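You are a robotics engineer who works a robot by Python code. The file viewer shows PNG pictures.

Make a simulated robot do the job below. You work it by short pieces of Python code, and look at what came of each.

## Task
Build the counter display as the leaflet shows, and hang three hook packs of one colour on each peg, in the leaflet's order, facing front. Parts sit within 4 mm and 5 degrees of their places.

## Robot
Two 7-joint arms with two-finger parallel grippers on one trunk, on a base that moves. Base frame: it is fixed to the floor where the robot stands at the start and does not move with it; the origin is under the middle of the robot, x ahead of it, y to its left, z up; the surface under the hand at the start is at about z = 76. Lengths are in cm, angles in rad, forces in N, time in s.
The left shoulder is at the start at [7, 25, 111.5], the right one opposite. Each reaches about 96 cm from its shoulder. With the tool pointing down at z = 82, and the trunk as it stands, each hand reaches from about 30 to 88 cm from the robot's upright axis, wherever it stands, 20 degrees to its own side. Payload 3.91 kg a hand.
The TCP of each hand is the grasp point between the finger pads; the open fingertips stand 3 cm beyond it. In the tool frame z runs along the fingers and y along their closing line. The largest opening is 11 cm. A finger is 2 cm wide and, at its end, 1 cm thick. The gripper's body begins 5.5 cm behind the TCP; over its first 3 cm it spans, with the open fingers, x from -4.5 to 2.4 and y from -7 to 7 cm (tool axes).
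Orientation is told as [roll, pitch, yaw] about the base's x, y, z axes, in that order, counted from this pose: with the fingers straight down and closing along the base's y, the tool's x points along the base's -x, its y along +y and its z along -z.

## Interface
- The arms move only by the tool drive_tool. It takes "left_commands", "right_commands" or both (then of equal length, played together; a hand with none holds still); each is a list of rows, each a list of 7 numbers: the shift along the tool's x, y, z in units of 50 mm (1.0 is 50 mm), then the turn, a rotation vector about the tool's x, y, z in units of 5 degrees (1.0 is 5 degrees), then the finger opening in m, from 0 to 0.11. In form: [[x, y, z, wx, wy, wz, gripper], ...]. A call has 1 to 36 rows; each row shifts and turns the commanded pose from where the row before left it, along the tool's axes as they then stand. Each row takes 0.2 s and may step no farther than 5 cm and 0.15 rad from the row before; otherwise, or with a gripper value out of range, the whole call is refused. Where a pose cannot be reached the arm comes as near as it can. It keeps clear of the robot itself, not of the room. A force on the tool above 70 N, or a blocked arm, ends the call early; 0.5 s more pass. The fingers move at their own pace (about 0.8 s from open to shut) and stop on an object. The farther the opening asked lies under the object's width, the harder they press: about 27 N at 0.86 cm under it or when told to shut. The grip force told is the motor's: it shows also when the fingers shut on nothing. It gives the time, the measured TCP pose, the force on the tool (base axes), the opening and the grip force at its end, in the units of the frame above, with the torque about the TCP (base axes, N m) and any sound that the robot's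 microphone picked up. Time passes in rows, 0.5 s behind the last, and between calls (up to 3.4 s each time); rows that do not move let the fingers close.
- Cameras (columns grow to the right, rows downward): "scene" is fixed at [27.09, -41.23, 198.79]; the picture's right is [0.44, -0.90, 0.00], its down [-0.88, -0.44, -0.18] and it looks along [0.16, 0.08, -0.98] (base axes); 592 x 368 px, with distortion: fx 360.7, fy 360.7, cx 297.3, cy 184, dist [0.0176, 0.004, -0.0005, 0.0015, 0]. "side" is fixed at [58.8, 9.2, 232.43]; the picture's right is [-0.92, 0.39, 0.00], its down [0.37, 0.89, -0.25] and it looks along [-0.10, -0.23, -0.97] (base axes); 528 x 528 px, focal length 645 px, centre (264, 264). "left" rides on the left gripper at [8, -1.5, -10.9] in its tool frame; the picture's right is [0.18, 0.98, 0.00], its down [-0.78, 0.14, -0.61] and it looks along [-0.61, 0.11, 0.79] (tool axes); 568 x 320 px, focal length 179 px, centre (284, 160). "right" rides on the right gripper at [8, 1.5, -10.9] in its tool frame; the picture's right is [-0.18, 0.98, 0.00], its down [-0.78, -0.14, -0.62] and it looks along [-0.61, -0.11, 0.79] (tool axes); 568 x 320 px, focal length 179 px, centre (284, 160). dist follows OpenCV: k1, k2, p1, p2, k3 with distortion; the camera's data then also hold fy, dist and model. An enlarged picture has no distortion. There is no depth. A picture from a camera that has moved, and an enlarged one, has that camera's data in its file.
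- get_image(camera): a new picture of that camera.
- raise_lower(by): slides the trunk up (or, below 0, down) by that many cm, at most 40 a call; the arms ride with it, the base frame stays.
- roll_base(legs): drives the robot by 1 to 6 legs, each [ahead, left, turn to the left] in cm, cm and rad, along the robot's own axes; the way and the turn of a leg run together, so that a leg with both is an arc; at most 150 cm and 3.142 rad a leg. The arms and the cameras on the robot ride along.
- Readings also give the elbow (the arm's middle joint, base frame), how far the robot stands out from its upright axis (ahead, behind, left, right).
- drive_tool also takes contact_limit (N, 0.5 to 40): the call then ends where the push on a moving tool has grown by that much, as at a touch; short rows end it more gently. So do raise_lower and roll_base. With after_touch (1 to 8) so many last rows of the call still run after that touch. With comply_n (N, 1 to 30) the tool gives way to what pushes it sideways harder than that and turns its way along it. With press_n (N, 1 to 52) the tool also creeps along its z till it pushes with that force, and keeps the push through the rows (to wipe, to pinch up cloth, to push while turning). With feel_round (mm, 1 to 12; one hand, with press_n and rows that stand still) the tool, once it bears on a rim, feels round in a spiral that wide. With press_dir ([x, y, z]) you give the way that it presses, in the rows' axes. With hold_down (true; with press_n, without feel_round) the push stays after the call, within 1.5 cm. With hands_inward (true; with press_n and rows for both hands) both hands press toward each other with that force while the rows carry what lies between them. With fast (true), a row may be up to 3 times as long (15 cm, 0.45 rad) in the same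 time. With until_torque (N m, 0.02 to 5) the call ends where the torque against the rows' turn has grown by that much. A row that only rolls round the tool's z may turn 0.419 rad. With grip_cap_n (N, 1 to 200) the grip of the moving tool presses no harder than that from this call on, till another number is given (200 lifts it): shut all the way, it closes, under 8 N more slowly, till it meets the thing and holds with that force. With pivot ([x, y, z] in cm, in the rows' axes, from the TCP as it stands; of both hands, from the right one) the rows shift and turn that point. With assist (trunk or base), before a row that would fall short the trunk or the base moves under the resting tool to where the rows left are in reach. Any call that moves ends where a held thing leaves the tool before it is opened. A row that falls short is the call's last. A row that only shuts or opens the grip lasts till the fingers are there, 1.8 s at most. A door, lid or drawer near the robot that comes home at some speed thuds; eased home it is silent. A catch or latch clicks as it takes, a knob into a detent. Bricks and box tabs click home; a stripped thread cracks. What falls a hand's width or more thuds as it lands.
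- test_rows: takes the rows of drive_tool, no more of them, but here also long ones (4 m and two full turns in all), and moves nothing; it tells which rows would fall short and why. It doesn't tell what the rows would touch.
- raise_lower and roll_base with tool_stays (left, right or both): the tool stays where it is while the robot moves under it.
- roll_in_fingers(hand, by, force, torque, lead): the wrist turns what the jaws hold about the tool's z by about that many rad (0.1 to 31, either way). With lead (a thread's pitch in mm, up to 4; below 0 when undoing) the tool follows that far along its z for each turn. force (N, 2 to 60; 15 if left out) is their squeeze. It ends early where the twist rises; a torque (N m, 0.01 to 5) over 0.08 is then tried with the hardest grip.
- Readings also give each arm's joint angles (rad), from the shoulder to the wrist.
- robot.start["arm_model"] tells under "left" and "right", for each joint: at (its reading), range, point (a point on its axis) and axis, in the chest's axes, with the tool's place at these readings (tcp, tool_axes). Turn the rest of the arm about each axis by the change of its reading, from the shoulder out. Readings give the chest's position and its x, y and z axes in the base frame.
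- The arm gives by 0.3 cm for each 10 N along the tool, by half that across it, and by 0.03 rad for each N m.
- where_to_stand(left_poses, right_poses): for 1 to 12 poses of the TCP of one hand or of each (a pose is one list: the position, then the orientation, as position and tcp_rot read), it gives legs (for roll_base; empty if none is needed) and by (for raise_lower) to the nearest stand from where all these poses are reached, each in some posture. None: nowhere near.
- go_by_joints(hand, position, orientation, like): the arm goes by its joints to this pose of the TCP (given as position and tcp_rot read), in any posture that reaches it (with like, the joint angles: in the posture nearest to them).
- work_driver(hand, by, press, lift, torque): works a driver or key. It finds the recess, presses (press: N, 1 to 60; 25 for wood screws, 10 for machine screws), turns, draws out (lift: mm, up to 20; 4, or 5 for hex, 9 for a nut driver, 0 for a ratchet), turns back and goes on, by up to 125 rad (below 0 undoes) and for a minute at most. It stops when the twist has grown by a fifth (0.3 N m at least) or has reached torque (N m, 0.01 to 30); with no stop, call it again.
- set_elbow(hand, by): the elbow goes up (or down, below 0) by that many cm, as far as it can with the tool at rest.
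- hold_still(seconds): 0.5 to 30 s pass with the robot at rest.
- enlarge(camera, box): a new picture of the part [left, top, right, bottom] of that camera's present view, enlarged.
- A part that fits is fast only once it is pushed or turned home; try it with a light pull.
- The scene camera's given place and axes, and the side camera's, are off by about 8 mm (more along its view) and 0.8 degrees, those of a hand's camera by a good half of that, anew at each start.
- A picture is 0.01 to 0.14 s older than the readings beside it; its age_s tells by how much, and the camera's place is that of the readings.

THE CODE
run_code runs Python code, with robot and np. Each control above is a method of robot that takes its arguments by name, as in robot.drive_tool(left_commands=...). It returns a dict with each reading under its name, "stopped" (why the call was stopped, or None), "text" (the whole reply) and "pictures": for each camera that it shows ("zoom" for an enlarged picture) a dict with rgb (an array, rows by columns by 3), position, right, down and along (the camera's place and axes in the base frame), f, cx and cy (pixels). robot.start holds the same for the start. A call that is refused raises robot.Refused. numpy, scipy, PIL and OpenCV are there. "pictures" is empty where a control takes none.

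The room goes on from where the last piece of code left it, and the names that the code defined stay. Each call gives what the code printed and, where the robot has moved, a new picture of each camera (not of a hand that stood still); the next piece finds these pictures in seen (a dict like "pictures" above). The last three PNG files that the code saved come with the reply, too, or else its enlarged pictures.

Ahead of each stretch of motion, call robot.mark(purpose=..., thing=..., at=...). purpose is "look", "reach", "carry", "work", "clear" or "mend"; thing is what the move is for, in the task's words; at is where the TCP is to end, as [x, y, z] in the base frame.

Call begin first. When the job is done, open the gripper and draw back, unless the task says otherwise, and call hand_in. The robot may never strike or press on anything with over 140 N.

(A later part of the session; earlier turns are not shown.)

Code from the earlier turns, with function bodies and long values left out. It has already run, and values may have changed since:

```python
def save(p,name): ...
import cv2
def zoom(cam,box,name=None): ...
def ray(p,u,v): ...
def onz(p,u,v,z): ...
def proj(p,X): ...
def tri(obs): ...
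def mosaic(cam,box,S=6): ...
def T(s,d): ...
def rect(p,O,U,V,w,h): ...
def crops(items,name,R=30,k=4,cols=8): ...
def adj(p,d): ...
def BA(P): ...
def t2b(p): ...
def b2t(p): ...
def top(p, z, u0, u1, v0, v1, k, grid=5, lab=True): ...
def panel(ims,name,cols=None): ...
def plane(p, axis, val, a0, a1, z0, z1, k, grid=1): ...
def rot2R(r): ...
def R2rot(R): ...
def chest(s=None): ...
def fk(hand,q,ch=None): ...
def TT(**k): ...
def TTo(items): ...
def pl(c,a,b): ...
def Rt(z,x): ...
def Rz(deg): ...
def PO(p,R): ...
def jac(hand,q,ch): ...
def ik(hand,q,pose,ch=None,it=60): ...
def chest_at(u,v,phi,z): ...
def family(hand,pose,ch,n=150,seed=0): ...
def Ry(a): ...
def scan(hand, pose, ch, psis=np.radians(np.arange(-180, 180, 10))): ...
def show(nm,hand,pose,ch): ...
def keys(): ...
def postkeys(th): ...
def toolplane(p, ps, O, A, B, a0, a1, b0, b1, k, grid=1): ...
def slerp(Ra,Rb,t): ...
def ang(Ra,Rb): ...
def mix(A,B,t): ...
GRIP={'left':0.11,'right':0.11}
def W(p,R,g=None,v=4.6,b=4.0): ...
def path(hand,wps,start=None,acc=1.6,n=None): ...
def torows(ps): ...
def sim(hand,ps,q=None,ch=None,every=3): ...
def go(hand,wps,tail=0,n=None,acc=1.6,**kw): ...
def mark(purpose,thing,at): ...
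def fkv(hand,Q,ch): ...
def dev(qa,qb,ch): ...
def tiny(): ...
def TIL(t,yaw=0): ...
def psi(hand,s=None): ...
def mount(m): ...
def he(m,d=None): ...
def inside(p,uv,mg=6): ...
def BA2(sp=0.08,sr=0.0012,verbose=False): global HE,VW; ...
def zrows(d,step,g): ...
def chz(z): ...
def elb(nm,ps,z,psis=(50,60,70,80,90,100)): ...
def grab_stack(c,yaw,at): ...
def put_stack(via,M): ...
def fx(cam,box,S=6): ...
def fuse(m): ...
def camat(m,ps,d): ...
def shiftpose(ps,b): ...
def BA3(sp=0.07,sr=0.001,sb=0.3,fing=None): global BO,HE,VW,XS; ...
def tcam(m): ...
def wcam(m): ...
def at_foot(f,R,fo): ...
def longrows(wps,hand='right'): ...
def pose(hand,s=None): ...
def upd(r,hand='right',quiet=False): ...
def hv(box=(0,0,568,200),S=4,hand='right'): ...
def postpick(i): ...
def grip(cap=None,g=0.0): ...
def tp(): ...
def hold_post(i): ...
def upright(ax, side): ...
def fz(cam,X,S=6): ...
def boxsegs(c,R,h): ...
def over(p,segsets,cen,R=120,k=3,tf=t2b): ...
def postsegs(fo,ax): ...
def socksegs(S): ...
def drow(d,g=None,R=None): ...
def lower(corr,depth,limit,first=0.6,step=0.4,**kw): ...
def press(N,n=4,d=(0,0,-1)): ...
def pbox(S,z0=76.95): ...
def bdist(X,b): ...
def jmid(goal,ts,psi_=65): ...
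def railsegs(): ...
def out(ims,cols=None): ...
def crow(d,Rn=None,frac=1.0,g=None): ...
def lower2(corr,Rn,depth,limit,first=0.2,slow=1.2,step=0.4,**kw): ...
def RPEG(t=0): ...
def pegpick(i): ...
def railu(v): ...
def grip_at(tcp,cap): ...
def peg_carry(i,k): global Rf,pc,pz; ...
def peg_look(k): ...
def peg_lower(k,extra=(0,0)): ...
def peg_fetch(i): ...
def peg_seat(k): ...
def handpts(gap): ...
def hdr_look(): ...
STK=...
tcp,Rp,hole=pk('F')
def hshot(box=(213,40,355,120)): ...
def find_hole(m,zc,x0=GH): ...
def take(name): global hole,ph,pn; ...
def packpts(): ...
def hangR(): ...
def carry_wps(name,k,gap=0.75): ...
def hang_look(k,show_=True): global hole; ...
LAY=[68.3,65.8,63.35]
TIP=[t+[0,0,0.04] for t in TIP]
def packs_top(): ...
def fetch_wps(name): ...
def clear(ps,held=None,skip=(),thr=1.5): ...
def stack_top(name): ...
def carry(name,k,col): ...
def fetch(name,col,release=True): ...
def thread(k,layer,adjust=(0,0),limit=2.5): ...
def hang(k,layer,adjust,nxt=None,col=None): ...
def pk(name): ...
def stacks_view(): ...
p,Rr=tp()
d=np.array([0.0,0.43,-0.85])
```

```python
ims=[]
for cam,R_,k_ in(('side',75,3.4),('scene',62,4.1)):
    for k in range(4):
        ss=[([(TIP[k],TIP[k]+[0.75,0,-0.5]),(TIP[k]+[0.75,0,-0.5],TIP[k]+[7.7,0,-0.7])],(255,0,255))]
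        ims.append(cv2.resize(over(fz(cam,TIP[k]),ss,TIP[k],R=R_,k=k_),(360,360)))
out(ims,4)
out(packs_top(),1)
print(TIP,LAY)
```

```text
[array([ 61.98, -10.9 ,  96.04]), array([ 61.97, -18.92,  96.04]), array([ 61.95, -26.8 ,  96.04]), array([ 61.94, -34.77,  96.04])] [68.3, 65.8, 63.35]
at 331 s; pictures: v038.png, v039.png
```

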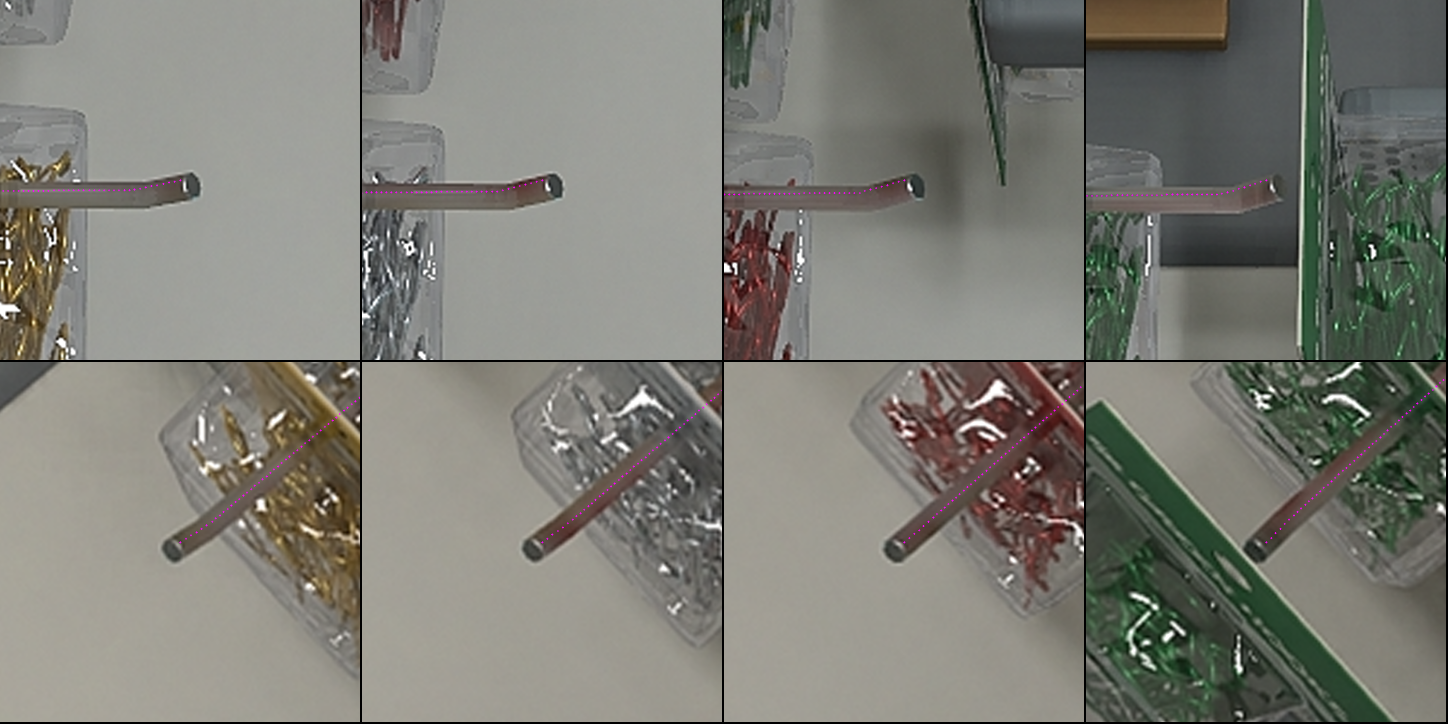

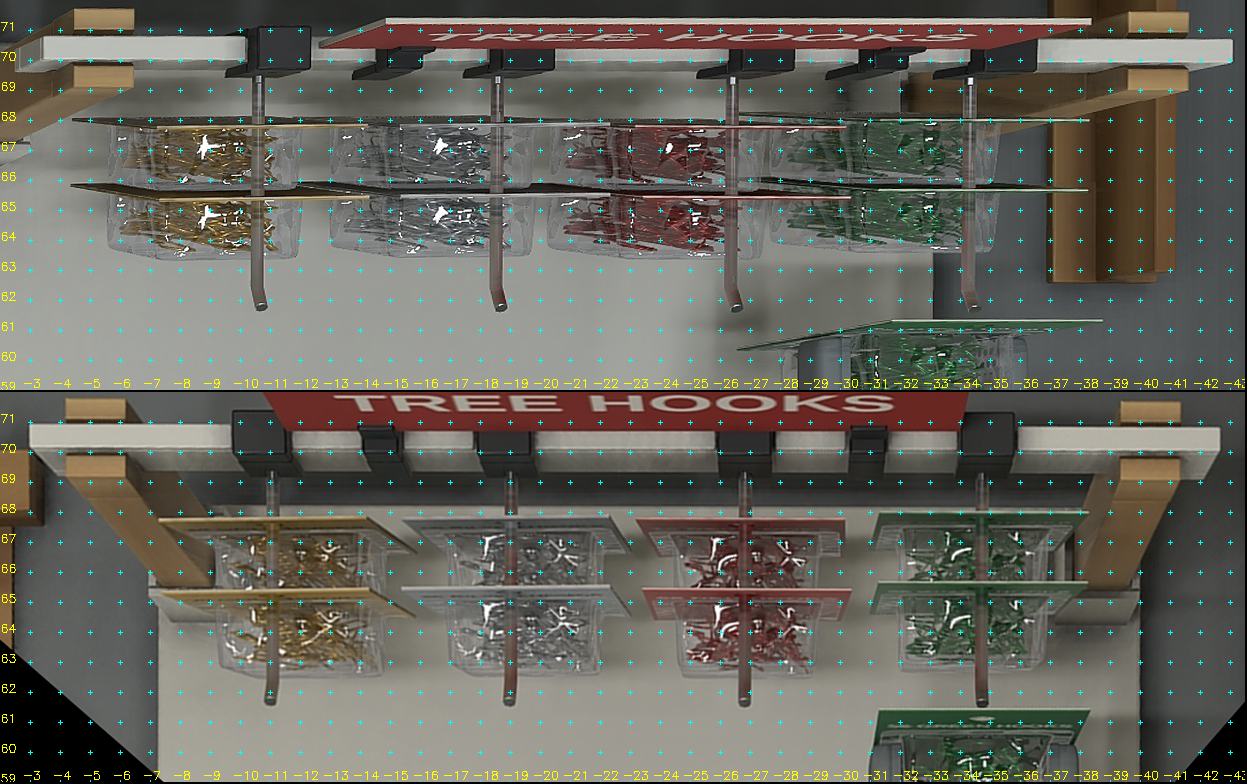

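```python
for k in range(4): TIP[k]=TIP[k]+[-0.1,0,-0.17]
LAY[2]=63.1
def take(name):
    global hole,pn,ph
    tcp,Rp,hw=pk(name)
    upd(robot.drive_tool(right_commands=[[0,0,0,0,0,0,0.0]],grip_cap_n=8));GRIP['right']=0.0
    p,Rr=tp();pn=Rr.T@np.array([0,0,1.]);pn[1]=0;pn/=np.linalg.norm(pn);ex=Rr.T@(hw-p);zc=ex[2]
    info,im=find_hole(hshot(),zc);print('expected',ex,{k:np.round(v,2).tolist() for k,v in info.items()})
    ok=abs(info['x']-ex[0])<0.35 and abs(info['y']-0.04)<0.12
    hole=np.array([info['x'],info['y'],zc]) if ok else np.array([ex[0],0.04,zc])
    if not ok: print('using expected hole')
    STK[name][2]-=1;return im
if hang(3,2,(-0.07,-0.02),'F','red'):
    im=take('F'); h=carry('F',2,'red')
```

```text
t 333.1 stop:  | [ 60.09 -34.7   90.53] z [1.0, 0.001, -0.002] x [0.002, -0.001, 1.0] gap 4.94 grip 7.7 F [-0.68 -0.18  0.  ]
   q [ 0.64  1.51 -1.88  1.63 -1.11 -1.32 -0.24] el [ 30.31 -41.75 125.62] psi 152 {}
hole now [ 63.25 -34.75  95.29] {'x': 4.76, 'y': 0.04, 'r': 0.44, 'width': 6.96, 'mid': 0.0, 'top': [1.35, 1.35]}
near: {} of 20
t 339.1 stop:  | [ 41.73 -37.98  79.23] z [-0.0, -0.009, -1.0] x [0.0, -1.0, 0.009] gap 6.38 grip 0.1 F [ 0.56 -0.31  0.2 ]
   q [ 0.39  1.7  -1.55  1.74  1.45 -0.41 -1.05] el [ 27.57 -42.94 132.27] psi 150 {}
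   rows 23 err [ 0.   -0.11 -0.22] 0.009
t 340.8 stop:  | [ 41.74 -38.04  79.22] z [0.0, -0.006, -1.0] x [-0.002, -1.0, 0.006] gap 4.95 grip 7.1 F [ 0.23  0.05 -0.07]
   q [ 0.39  1.69 -1.55  1.73  1.46 -0.41 -1.06] el [ 27.43 -43.26 132.65] psi 150 {}
expected [ 4.51 -0.    3.24] {'x': 4.5, 'y': 0.04, 'r': 0.46, 'width': 7.01, 'mid': -0.0, 'top': [1.3, 1.3]}
near: {('hand', 'pack3'): (1.0, 22), ('held', 'pack3'): (0.9, 22)} of 23
t 345.6 stop:  | [ 57.79 -26.64  91.57] z [1.0, 0.003, 0.005] x [-0.005, -0.004, 1.0] gap 4.95 grip 7.2 F [-0.22 -0.52 -1.2 ]
   q [ 0.53  1.49 -1.73  1.83 -1.06 -1.4  -0.46] el [ 30.75 -41.19 124.77] psi 146 {}
   rows 23 err [-0.09  0.12  0.22] 0.005
{'x': 4.5, 'y': 0.03, 'r': 0.46, 'width': 7.19, 'mid': 0.1, 'top': [1.29, 1.34]} hole [ 61.01 -26.67  96.08] tip-hole [ 0.84 -0.13 -0.21]
at 346 s; pictures: scene, right, side, v040.png, v041.png
```

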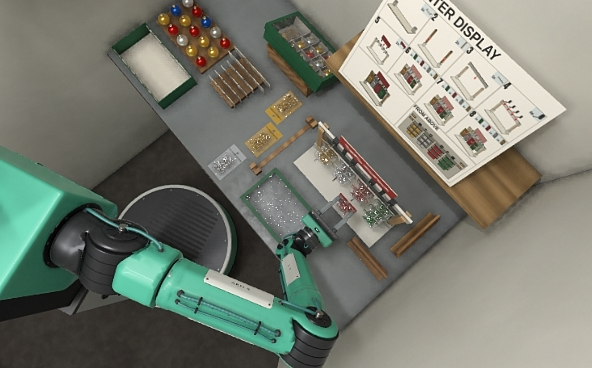

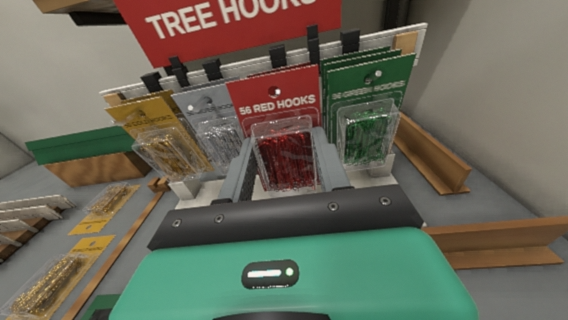

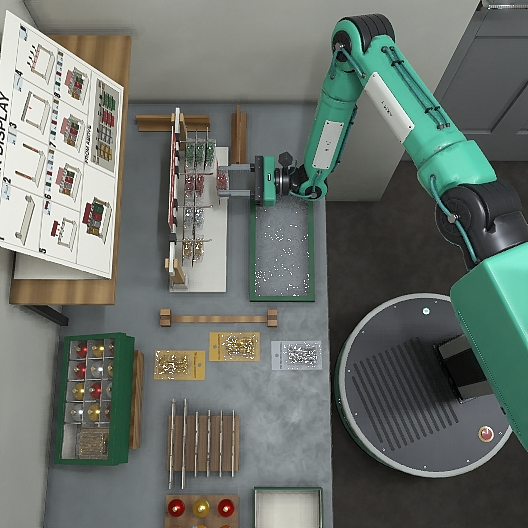

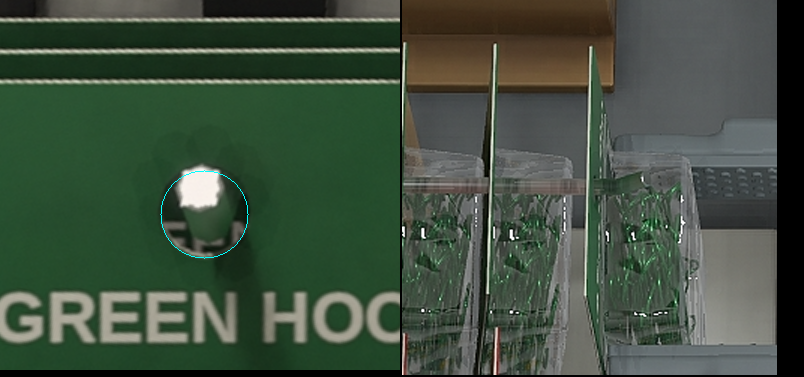

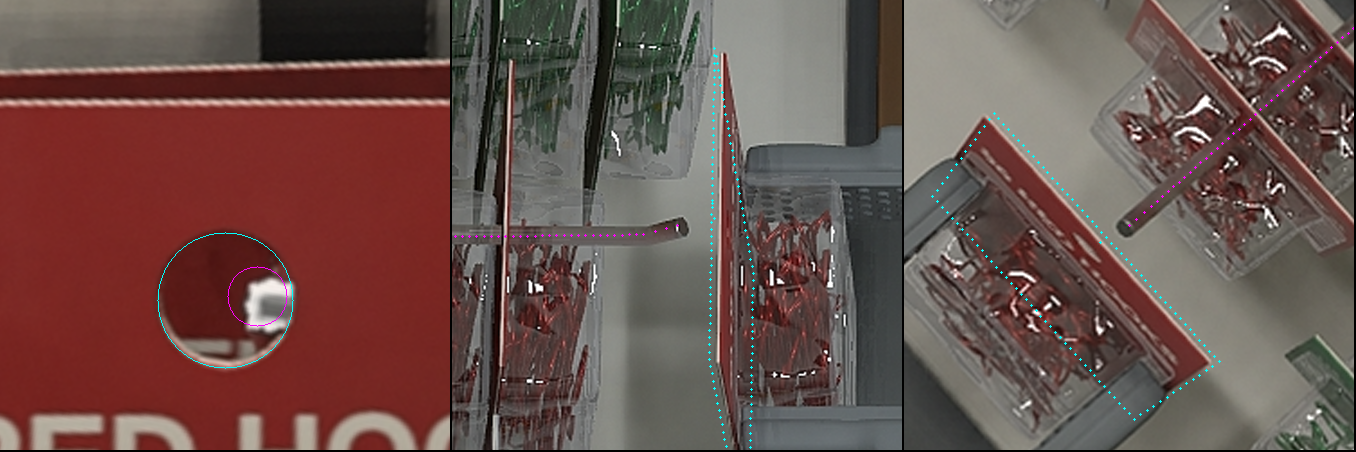

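```python
if hang(2,2,(-0.06,0.03),'d','silver'):
    im=take('d'); h=carry('d',1,'silver')
```

```text
t 347.4 stop:  | [ 60.   -26.83  90.88] z [1.0, 0.003, 0.006] x [-0.006, -0.005, 1.0] gap 4.95 grip 7.0 F [0.94 0.61 0.  ]
   q [ 0.54  1.46 -1.71  1.77 -1.05 -1.35 -0.45] el [ 31.14 -41.08 123.81] psi 143 {}
hole now [ 63.21 -26.87  95.4 ] {'x': 4.51, 'y': 0.02, 'r': 0.46, 'width': 6.99, 'mid': 0.02, 'top': [1.33, 1.49]}
near: {} of 17
t 353.1 stop:  | [42.05 12.31 79.64] z [-0.001, -0.002, -1.0] x [1.0, 0.014, -0.001] gap 6.35 grip 0.0 F [-0.18 -0.08  0.4 ]
   q [ 0.81  0.81 -1.57  1.98  0.85 -1.3  -1.5 ] el [ 43.34 -22.68 109.86] psi 83 {}
   rows 20 err [-0.22  0.05  0.19] 0.003
t 354.4 stop:  | [41.99 12.45 79.59] z [-0.006, -0.002, -1.0] x [1.0, 0.016, -0.007] gap 4.95 grip 7.3 F [ 0.27 -0.15 -0.01]
   q [ 0.81  0.81 -1.56  1.98  0.86 -1.3  -1.5 ] el [ 43.34 -22.68 109.86] psi 83 {}
expected [5.   0.2  3.56] {'x': 4.96, 'y': 0.05, 'r': 0.46, 'width': 6.99, 'mid': 0.0, 'top': [1.29, 1.28]}
near: {('held', 'pack2'): (0.8, 18), ('hand', 'pack2'): (1.0, 18)} of 19
t 358.4 stop:  | [ 57.66 -19.07  90.9 ] z [1.0, -0.002, -0.006] x [0.006, -0.0, 1.0] gap 4.95 grip 7.4 F [0.78 0.22 0.  ]
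   q [ 0.59  1.37 -1.75  1.9  -0.99 -1.46 -0.64] el [ 32.92 -39.37 121.55] psi 136 {}
   rows 19 err [ 0.13 -0.2  -0.04] 0.002
{'x': 5.0, 'y': 0.06, 'r': 0.44, 'width': 6.99, 'mid': -0.0, 'top': [1.3, 1.28]} hole [ 61.25 -19.14  95.87] tip-hole [ 0.62  0.22 -0.  ]
at 358 s; pictures: scene, right, side, v042.png, v043.png
```

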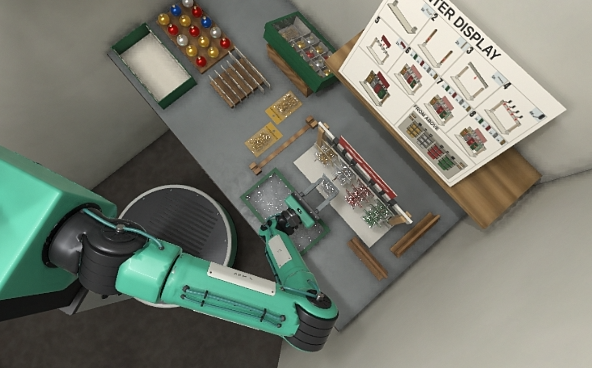

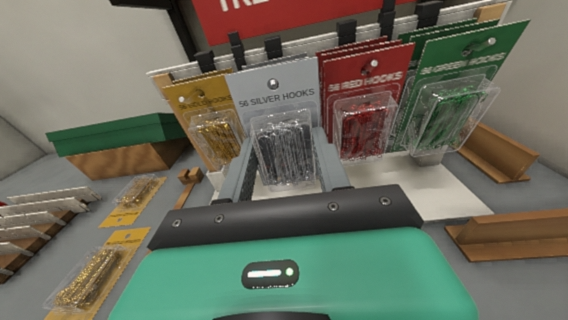

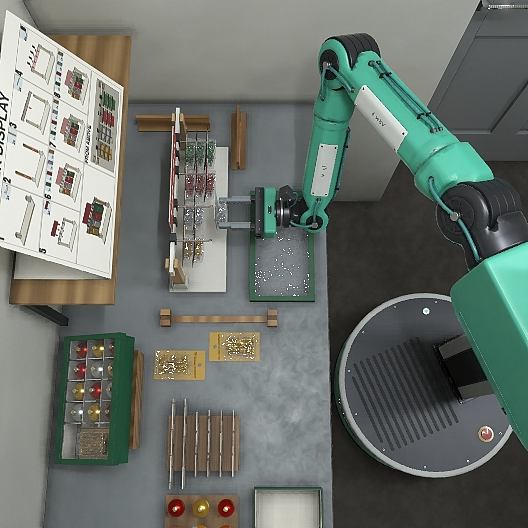

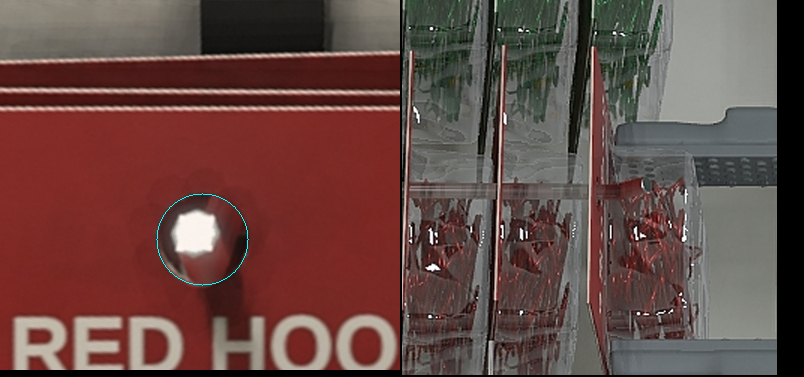

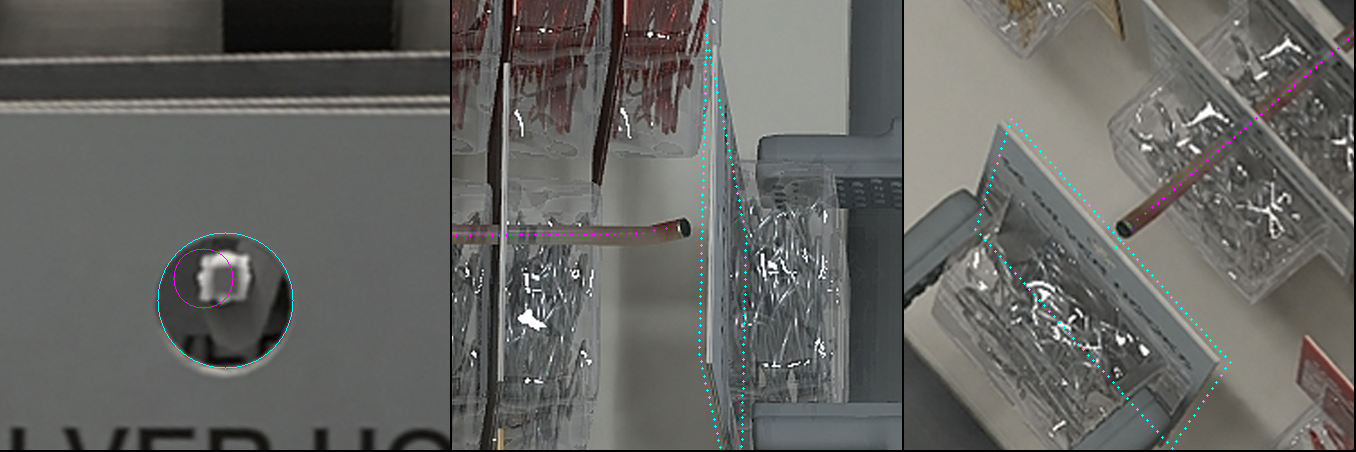

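```python
if hang(1,2,(-0.16,0.0),'M1','gold'):
    im=take('M1'); h=carry('M1',0,'gold')
```

```text
t 360.2 stop:  | [ 59.57 -19.09  90.22] z [1.0, -0.002, -0.005] x [0.005, 0.0, 1.0] gap 4.95 grip 7.3 F [ 0.02  0.22 -0.6 ]
   q [ 0.61  1.35 -1.74  1.85 -0.98 -1.42 -0.63] el [ 33.52 -38.87 120.8 ] psi 134 {}
hole now [ 63.15 -19.15  95.2 ] {'x': 5.0, 'y': 0.03, 'r': 0.46, 'width': 6.99, 'mid': 0.02, 'top': [1.29, 1.28]}
near: {('hand', 'holderC'): (1.2, 14)} of 16
t 365.9 stop:  | [57.26  9.95 79.38] z [0.001, -0.001, -1.0] x [1.0, 0.002, 0.001] gap 6.35 grip 0.1 F [-0.69  0.36 -0.1 ]
   q [ 0.95  0.82 -1.54  1.63  1.1  -1.19 -1.85] el [ 45.41 -22.16 113.05] psi 90 {}
   rows 19 err [-0.07 -0.17 -0.07] 0.003
t 367.4 stop:  | [57.32 10.02 79.42] z [-0.003, 0.001, -1.0] x [1.0, 0.002, -0.003] gap 4.97 grip 7.6 F [-0.12  0.1   0.14]
   q [ 0.95  0.82 -1.53  1.63  1.1  -1.19 -1.85] el [ 45.41 -22.16 113.05] psi 90 {}
expected [ 4.72 -0.09  3.41] {'x': 4.77, 'y': 0.05, 'r': 0.46, 'width': 7.01, 'mid': -0.0, 'top': [1.29, 1.29]}
near: {('held', 'pack1'): (0.9, 18), ('hand', 'pack1'): (1.1, 18)} of 19
t 371.4 stop:  | [ 57.67 -10.69  91.19] z [1.0, -0.002, -0.001] x [0.001, -0.001, 1.0] gap 4.97 grip 7.3 F [-0.35  0.07 -0.7 ]
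   q [ 0.69  1.24 -1.78  1.97 -0.91 -1.54 -0.81] el [ 35.72 -36.62 117.77] psi 122 {}
   rows 19 err [-0.04  0.16  0.08] 0.003
{'x': 4.8, 'y': 0.04, 'r': 0.43, 'width': 7.0, 'mid': 0.01, 'top': [1.3, 1.3]} hole [ 61.08 -10.74  95.99] tip-hole [ 0.8  -0.16 -0.12]
at 371 s; pictures: scene, right, side, v044.png, v045.png
```

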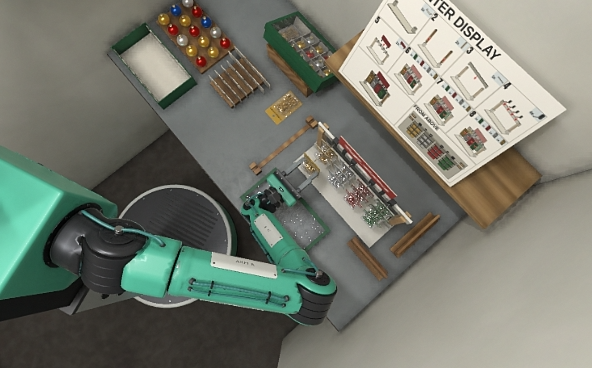

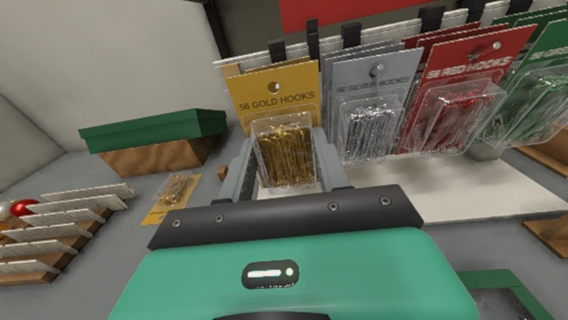

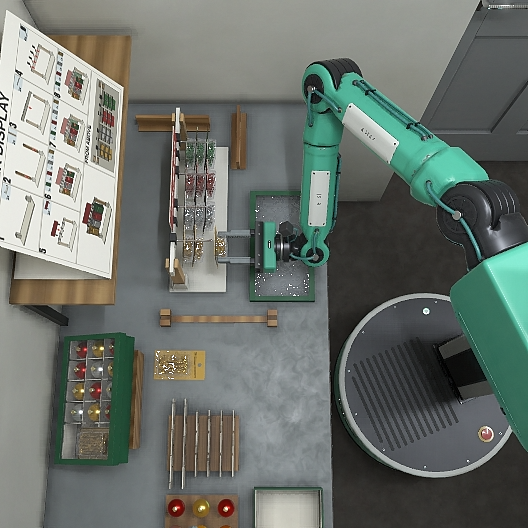

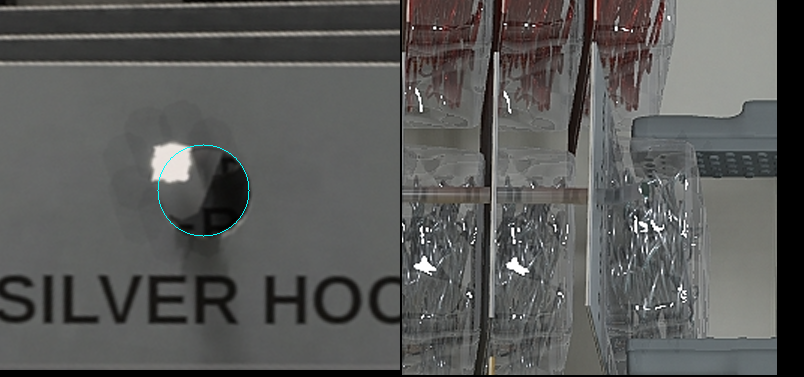

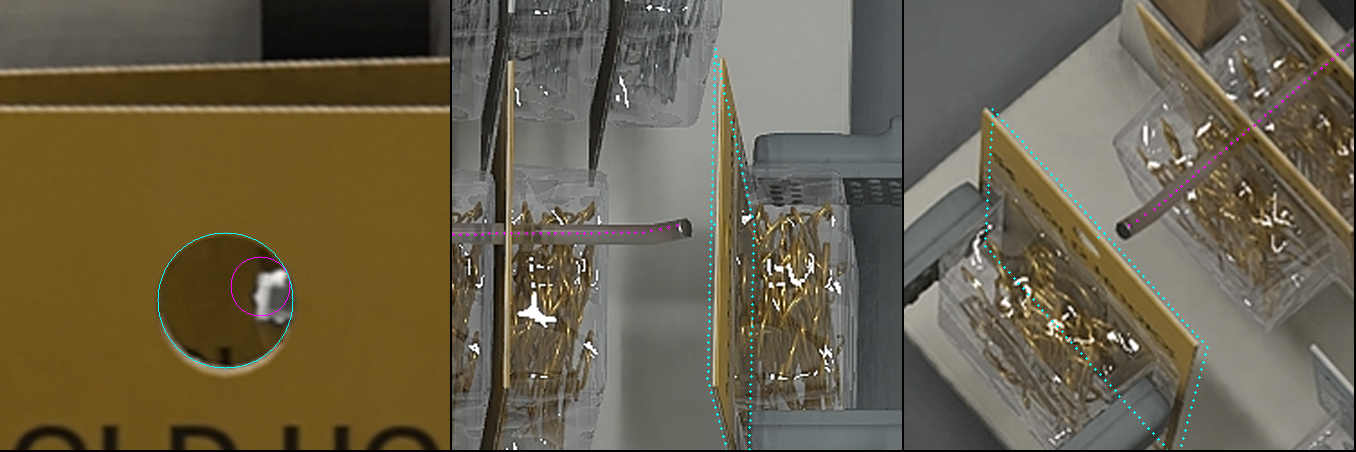

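```python
ok=hang(0,2,(-0.08,0.0)); print(ok)
```

```text
t 373.3 stop:  | [ 59.85 -11.01  90.58] z [1.0, -0.003, -0.003] x [0.003, -0.001, 1.0] gap 4.97 grip 7.6 F [ 0.23 -0.55  0.6 ]
   q [ 0.7   1.23 -1.77  1.92 -0.9  -1.49 -0.8 ] el [ 36.21 -36.15 117.76] psi 122 {}
hole now [ 63.27 -11.06  95.37] {'x': 4.8, 'y': 0.03, 'r': 0.46, 'width': 7.01, 'mid': 0.02, 'top': [1.3, 1.29]}
None
at 373 s; pictures: scene, right, side, v046.png
```

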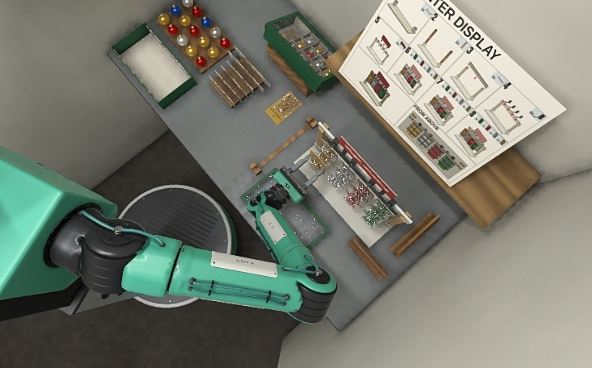

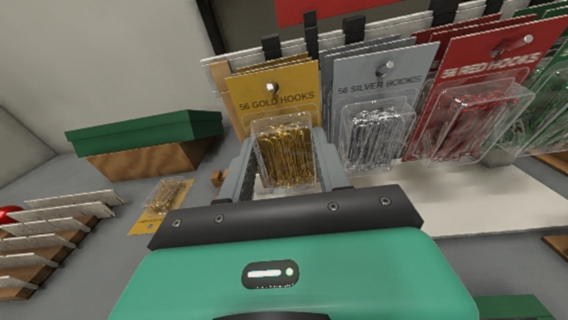

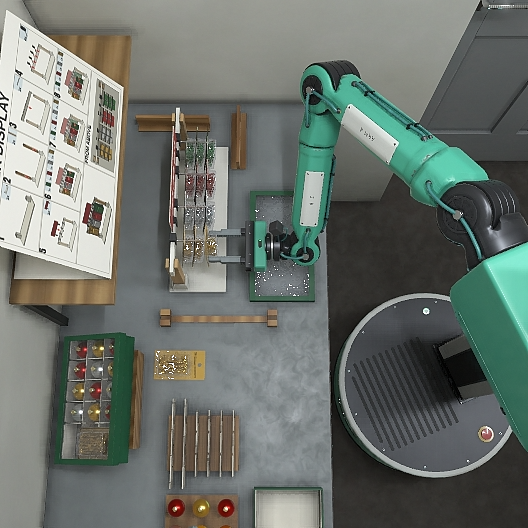

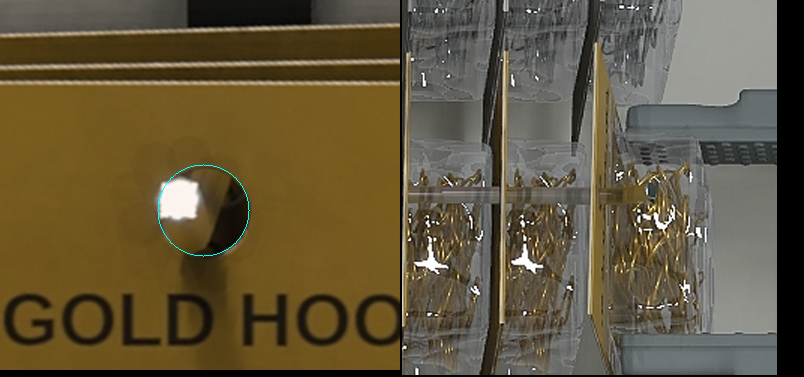

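```python
p,Rr=tp();R=pose('right')[1]
end=np.array([46.0,p[1]-3,95.0])
mark('clear','gold hook pack',end)
upd(robot.drive_tool(right_commands=[[0,0,0,0,0,0,0.062]]*2,grip_cap_n=200),quiet=True);GRIP['right']=0.062
wps=[W(np.array([54.5,p[1],p[2]+0.3]),R,0.062,v=3.0,b=2),W(end,R,0.09,v=3.5)]
print(clear(path('right',wps)[2:],skip=('table',)))
r=go('right',wps,tail=1)
```

```text
near: {} of 5
9
t 375.7 stop:  | [ 45.82 -14.11  95.1 ] z [1.0, -0.0, -0.003] x [0.003, -0.001, 1.0] gap 8.96 grip 0.0 F [-0.72 -0.08  0.1 ]
   q [ 0.53  1.38 -1.87  2.22 -1.1  -1.75 -0.83] el [ 32.22 -40.17 121.19] psi 145 {}
   rows 7 err [-0.18 -0.1   0.1 ] 0.003
at 376 s; pictures: scene, right, side
```

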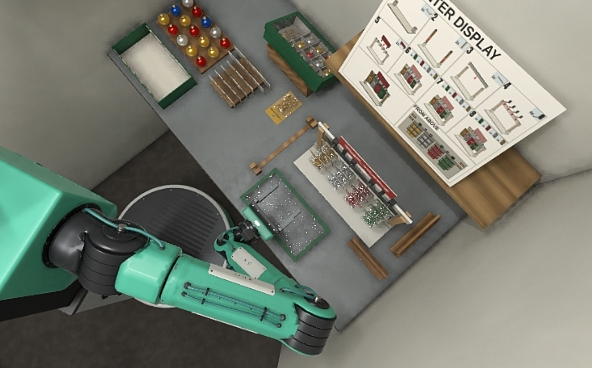

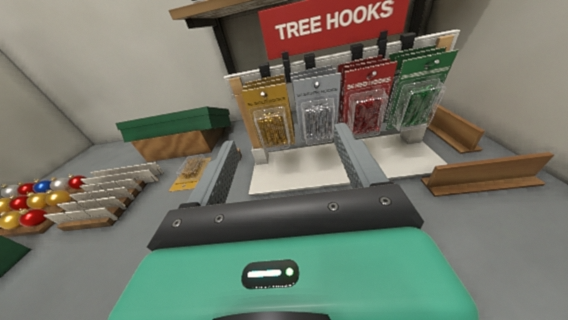

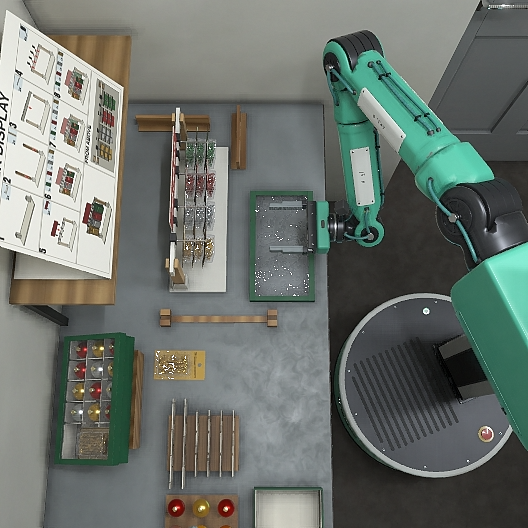

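```python
out(packs_top(),1)
z=robot.enlarge(camera='right',box=[200,0,480,200])['pictures']['zoom']['rgb']
z2=robot.enlarge(camera='scene',box=[350,55,490,190])['pictures']['zoom']['rgb']
z3=robot.enlarge(camera='side',box=[50,55,130,265])['pictures']['zoom']['rgb']
print(z.shape,z2.shape,z3.shape)
def fit(im,h):
    return cv2.resize(np.ascontiguousarray(im),(int(im.shape[1]*h/im.shape[0]),h),interpolation=cv2.INTER_CUBIC)
out([fit(z,800)],1)
out([fit(z2,700),fit(np.rot90(z3,-1),420)],1)
```

```text
(320, 568, 3) (373, 592, 3) (528, 528, 3)
at 376 s; pictures: v047.png, v048.png, v049.png
```

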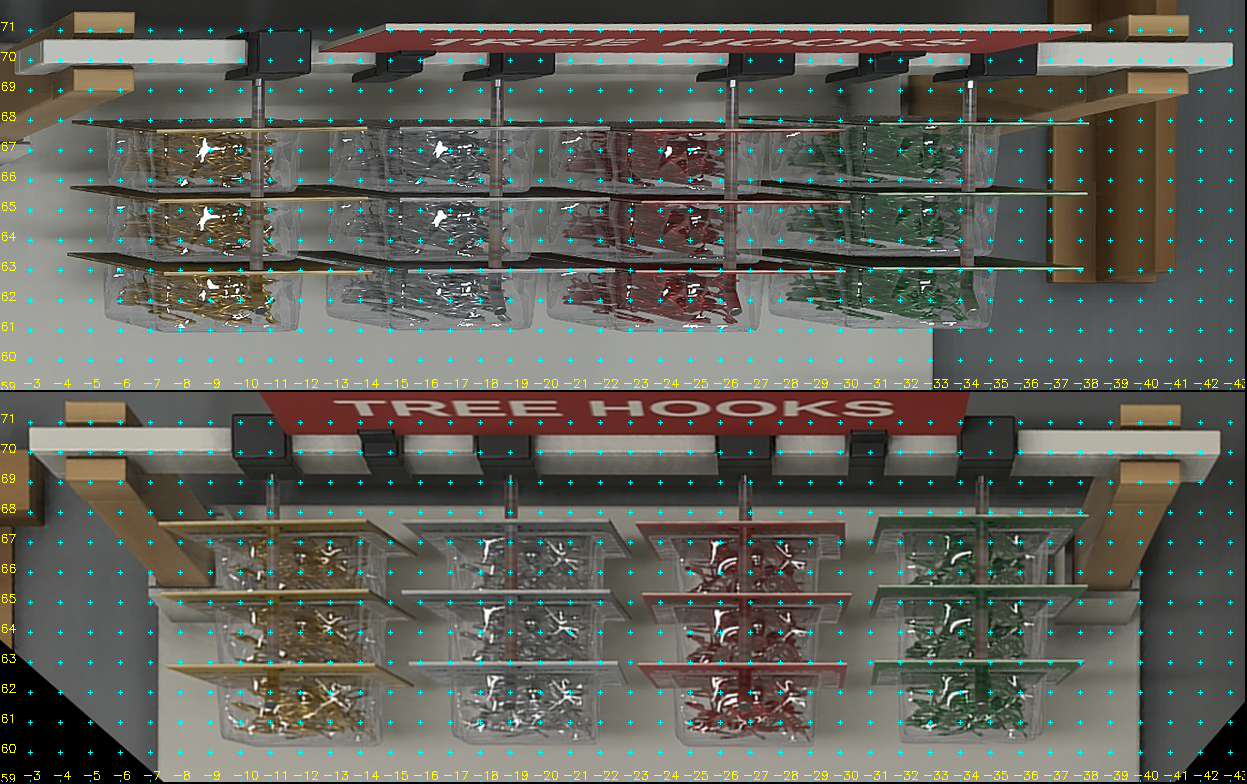

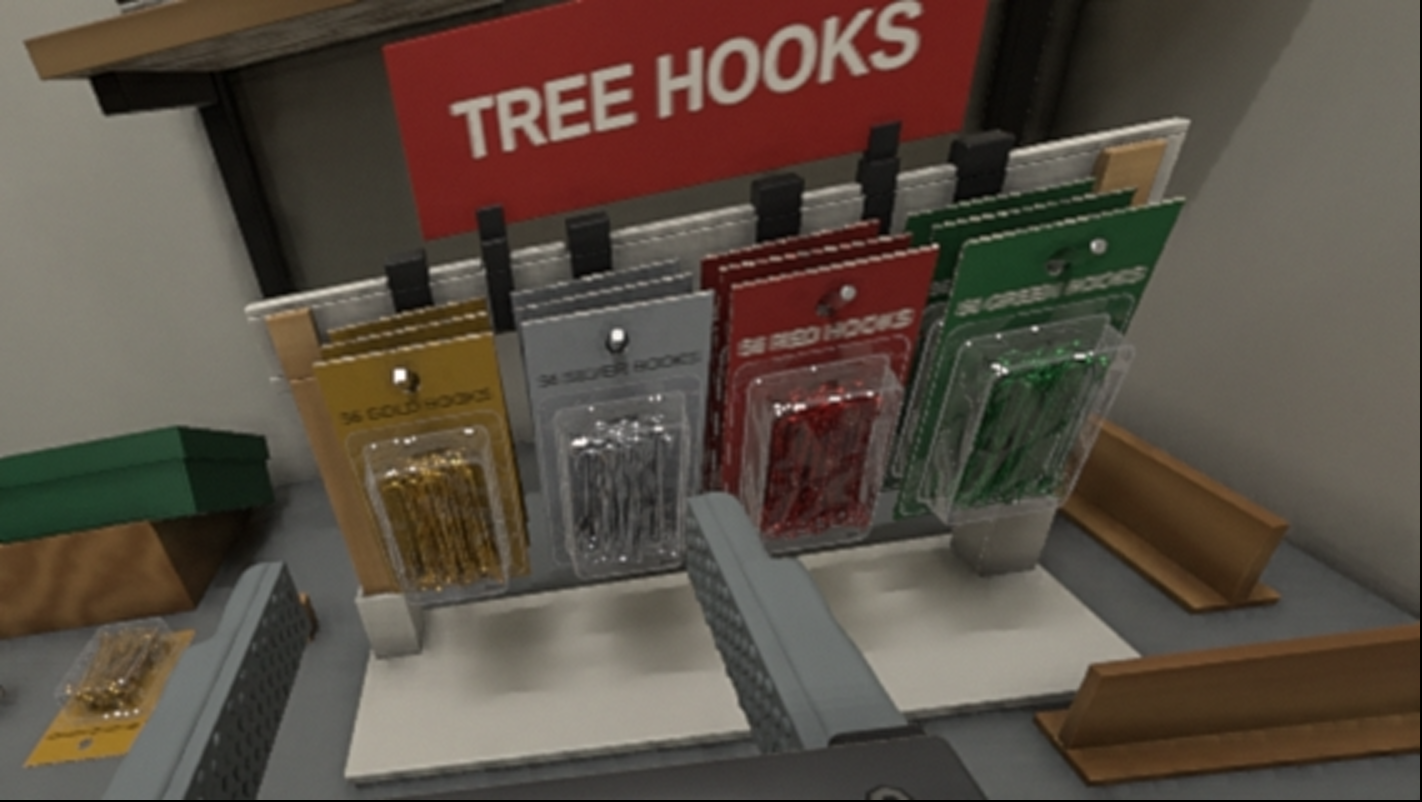

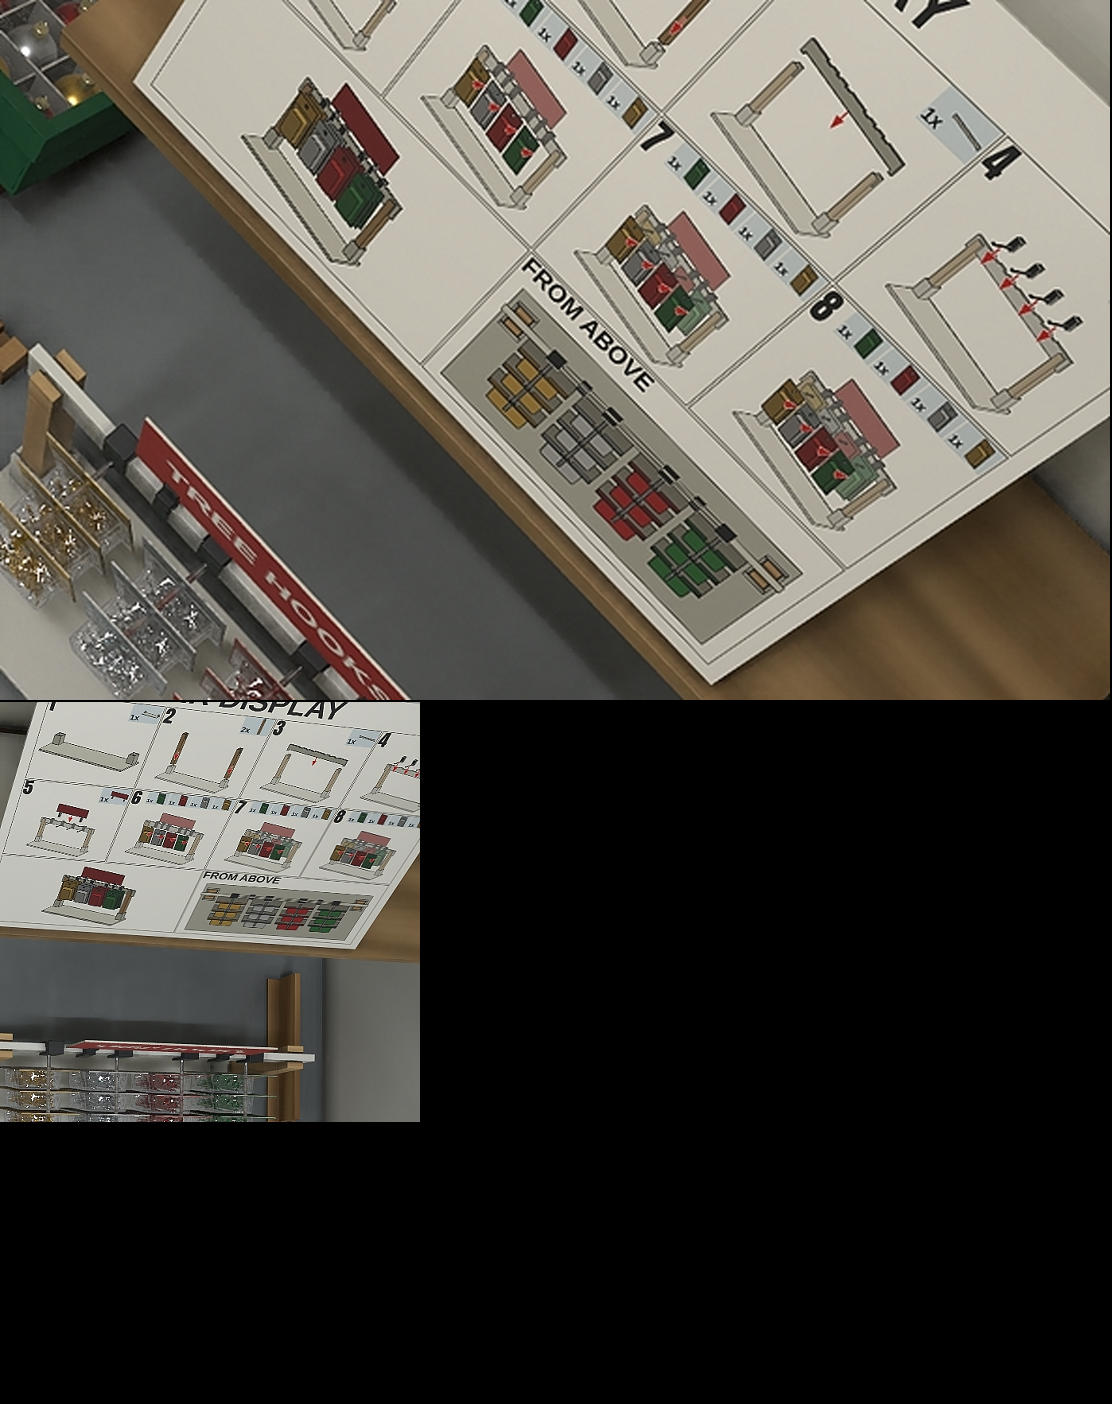

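```python
a=packs_top()
r=robot.hold_still(seconds=3)
print(r['text'][:1200])
b=packs_top()
for x,y in zip(a,b):
    g1=cv2.cvtColor(x,cv2.COLOR_RGB2GRAY).astype(np.float32);g2=cv2.cvtColor(y,cv2.COLOR_RGB2GRAY).astype(np.float32)
    print(x.shape,cv2.phaseCorrelate(g1[10:330,60:1200],g2[10:330,60:1200]),np.abs(g1-g2).mean())
out(b,1)
```

```text
t: 378.7
left_position: [75.05, 24.91, 121.44]
left_tcp_rot: [0.001, 0.002, -0.003]
left_contact_force: [0.5, 0.9, -0.1]
left_mean force: [0.09, -0.15, 0.06]
left_torque: [-0.02, 0.02, 0.02]
left_finger_gap: 11.0
left_grip_force: 0.1
left_joint angles: [1.662, 0.323, -1.426, 1.14, -1.567, 1.765, -2.318]
left_elbow: [48.64, 50.51, 133.53]
right_position: [36.89, -30.55, 95.0]
right_tcp_rot: [-0.675, 1.568, 2.07]
right_contact_force: [0.5, -0.7, -0.5]
right_mean force: [0.07, -0.04, -0.08]
right_torque: [0.02, 0.0, 0.01]
right_finger_gap: 8.96
right_grip_force: 0.1
right_joint angles: [0.531, 1.377, -1.873, 2.217, -1.098, -1.749, -0.827]
right_elbow: [14.44, -48.99, 121.22]
trunk travel left (down, up): [-73.1, 20.9]
robot x, y, heading: [3.17, 15.03, -0.003]
stands out: [77.5, 29.0, 43.6, 71.6]
chest position: [3.65, 14.51, 129.67]
chest axes: [[1.0, -0.0029, -0.0033], [0.0029, 1.0, 0.0013], [0.0033, -0.0013, 1.0]]
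(390, 1245, 3) ((0.0013557339495946508, -4.594934350166113e-05), 0.9993298187644946) 0.49905673
(390, 1245, 3) ((0.0004557432790761595, -0.001362239223283268), 1.0041018356465632) 0.4787128
at 379 s; pictures: scene, right, side, v050.png
```

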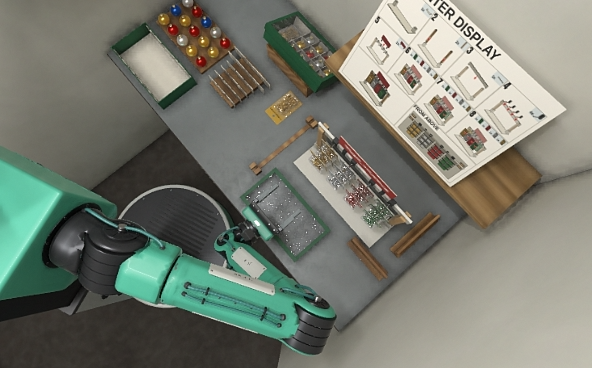

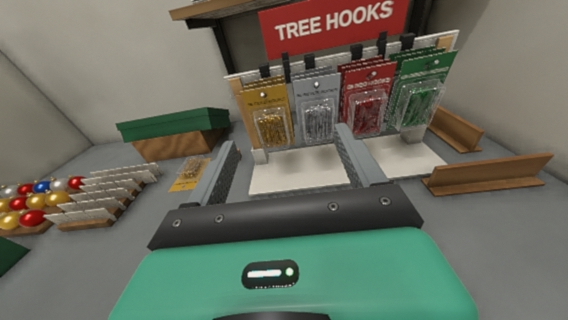

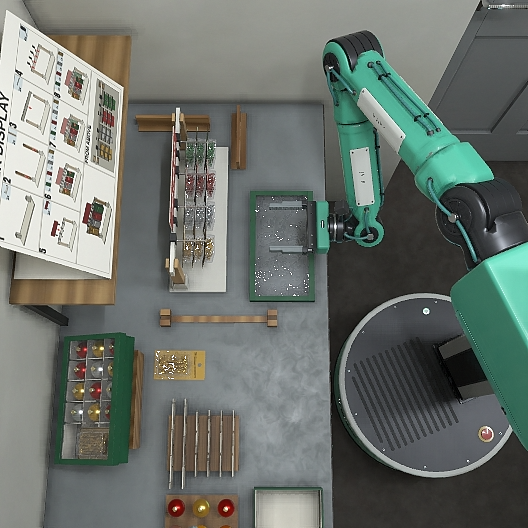

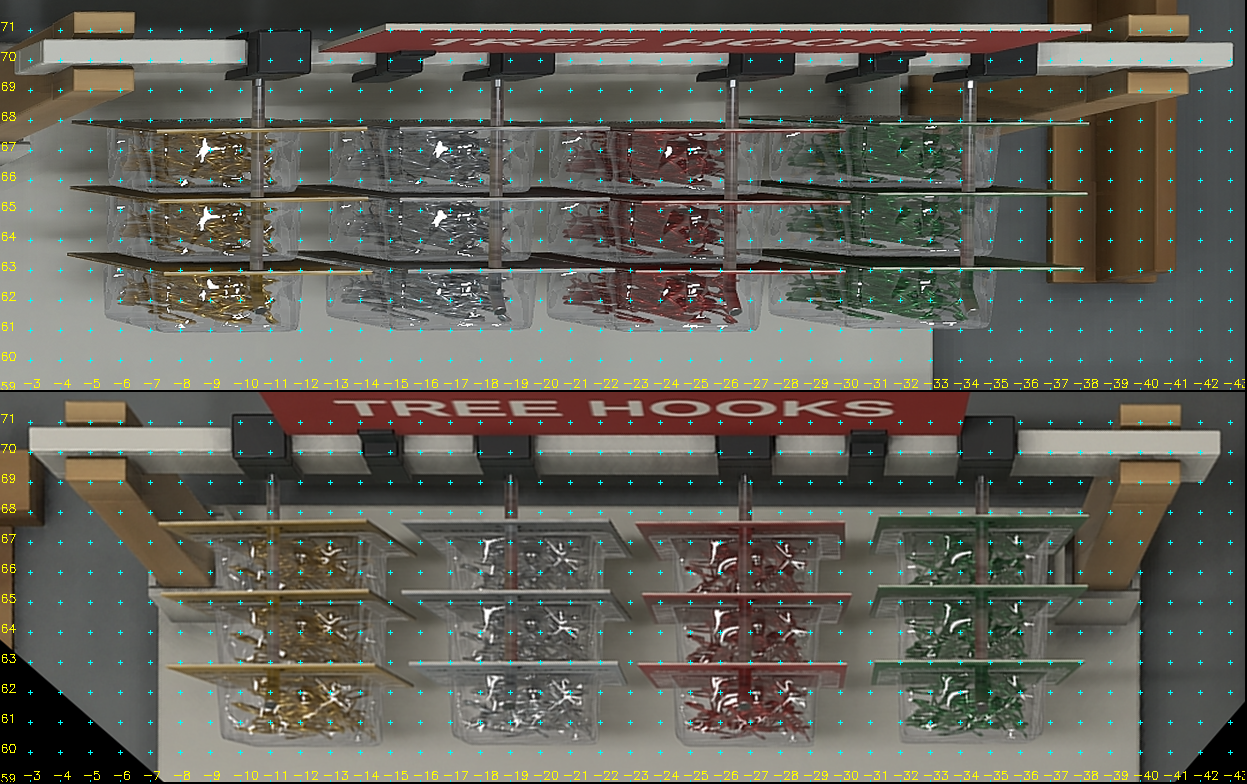

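Request:
hand_in()

```text
Handed in.
```

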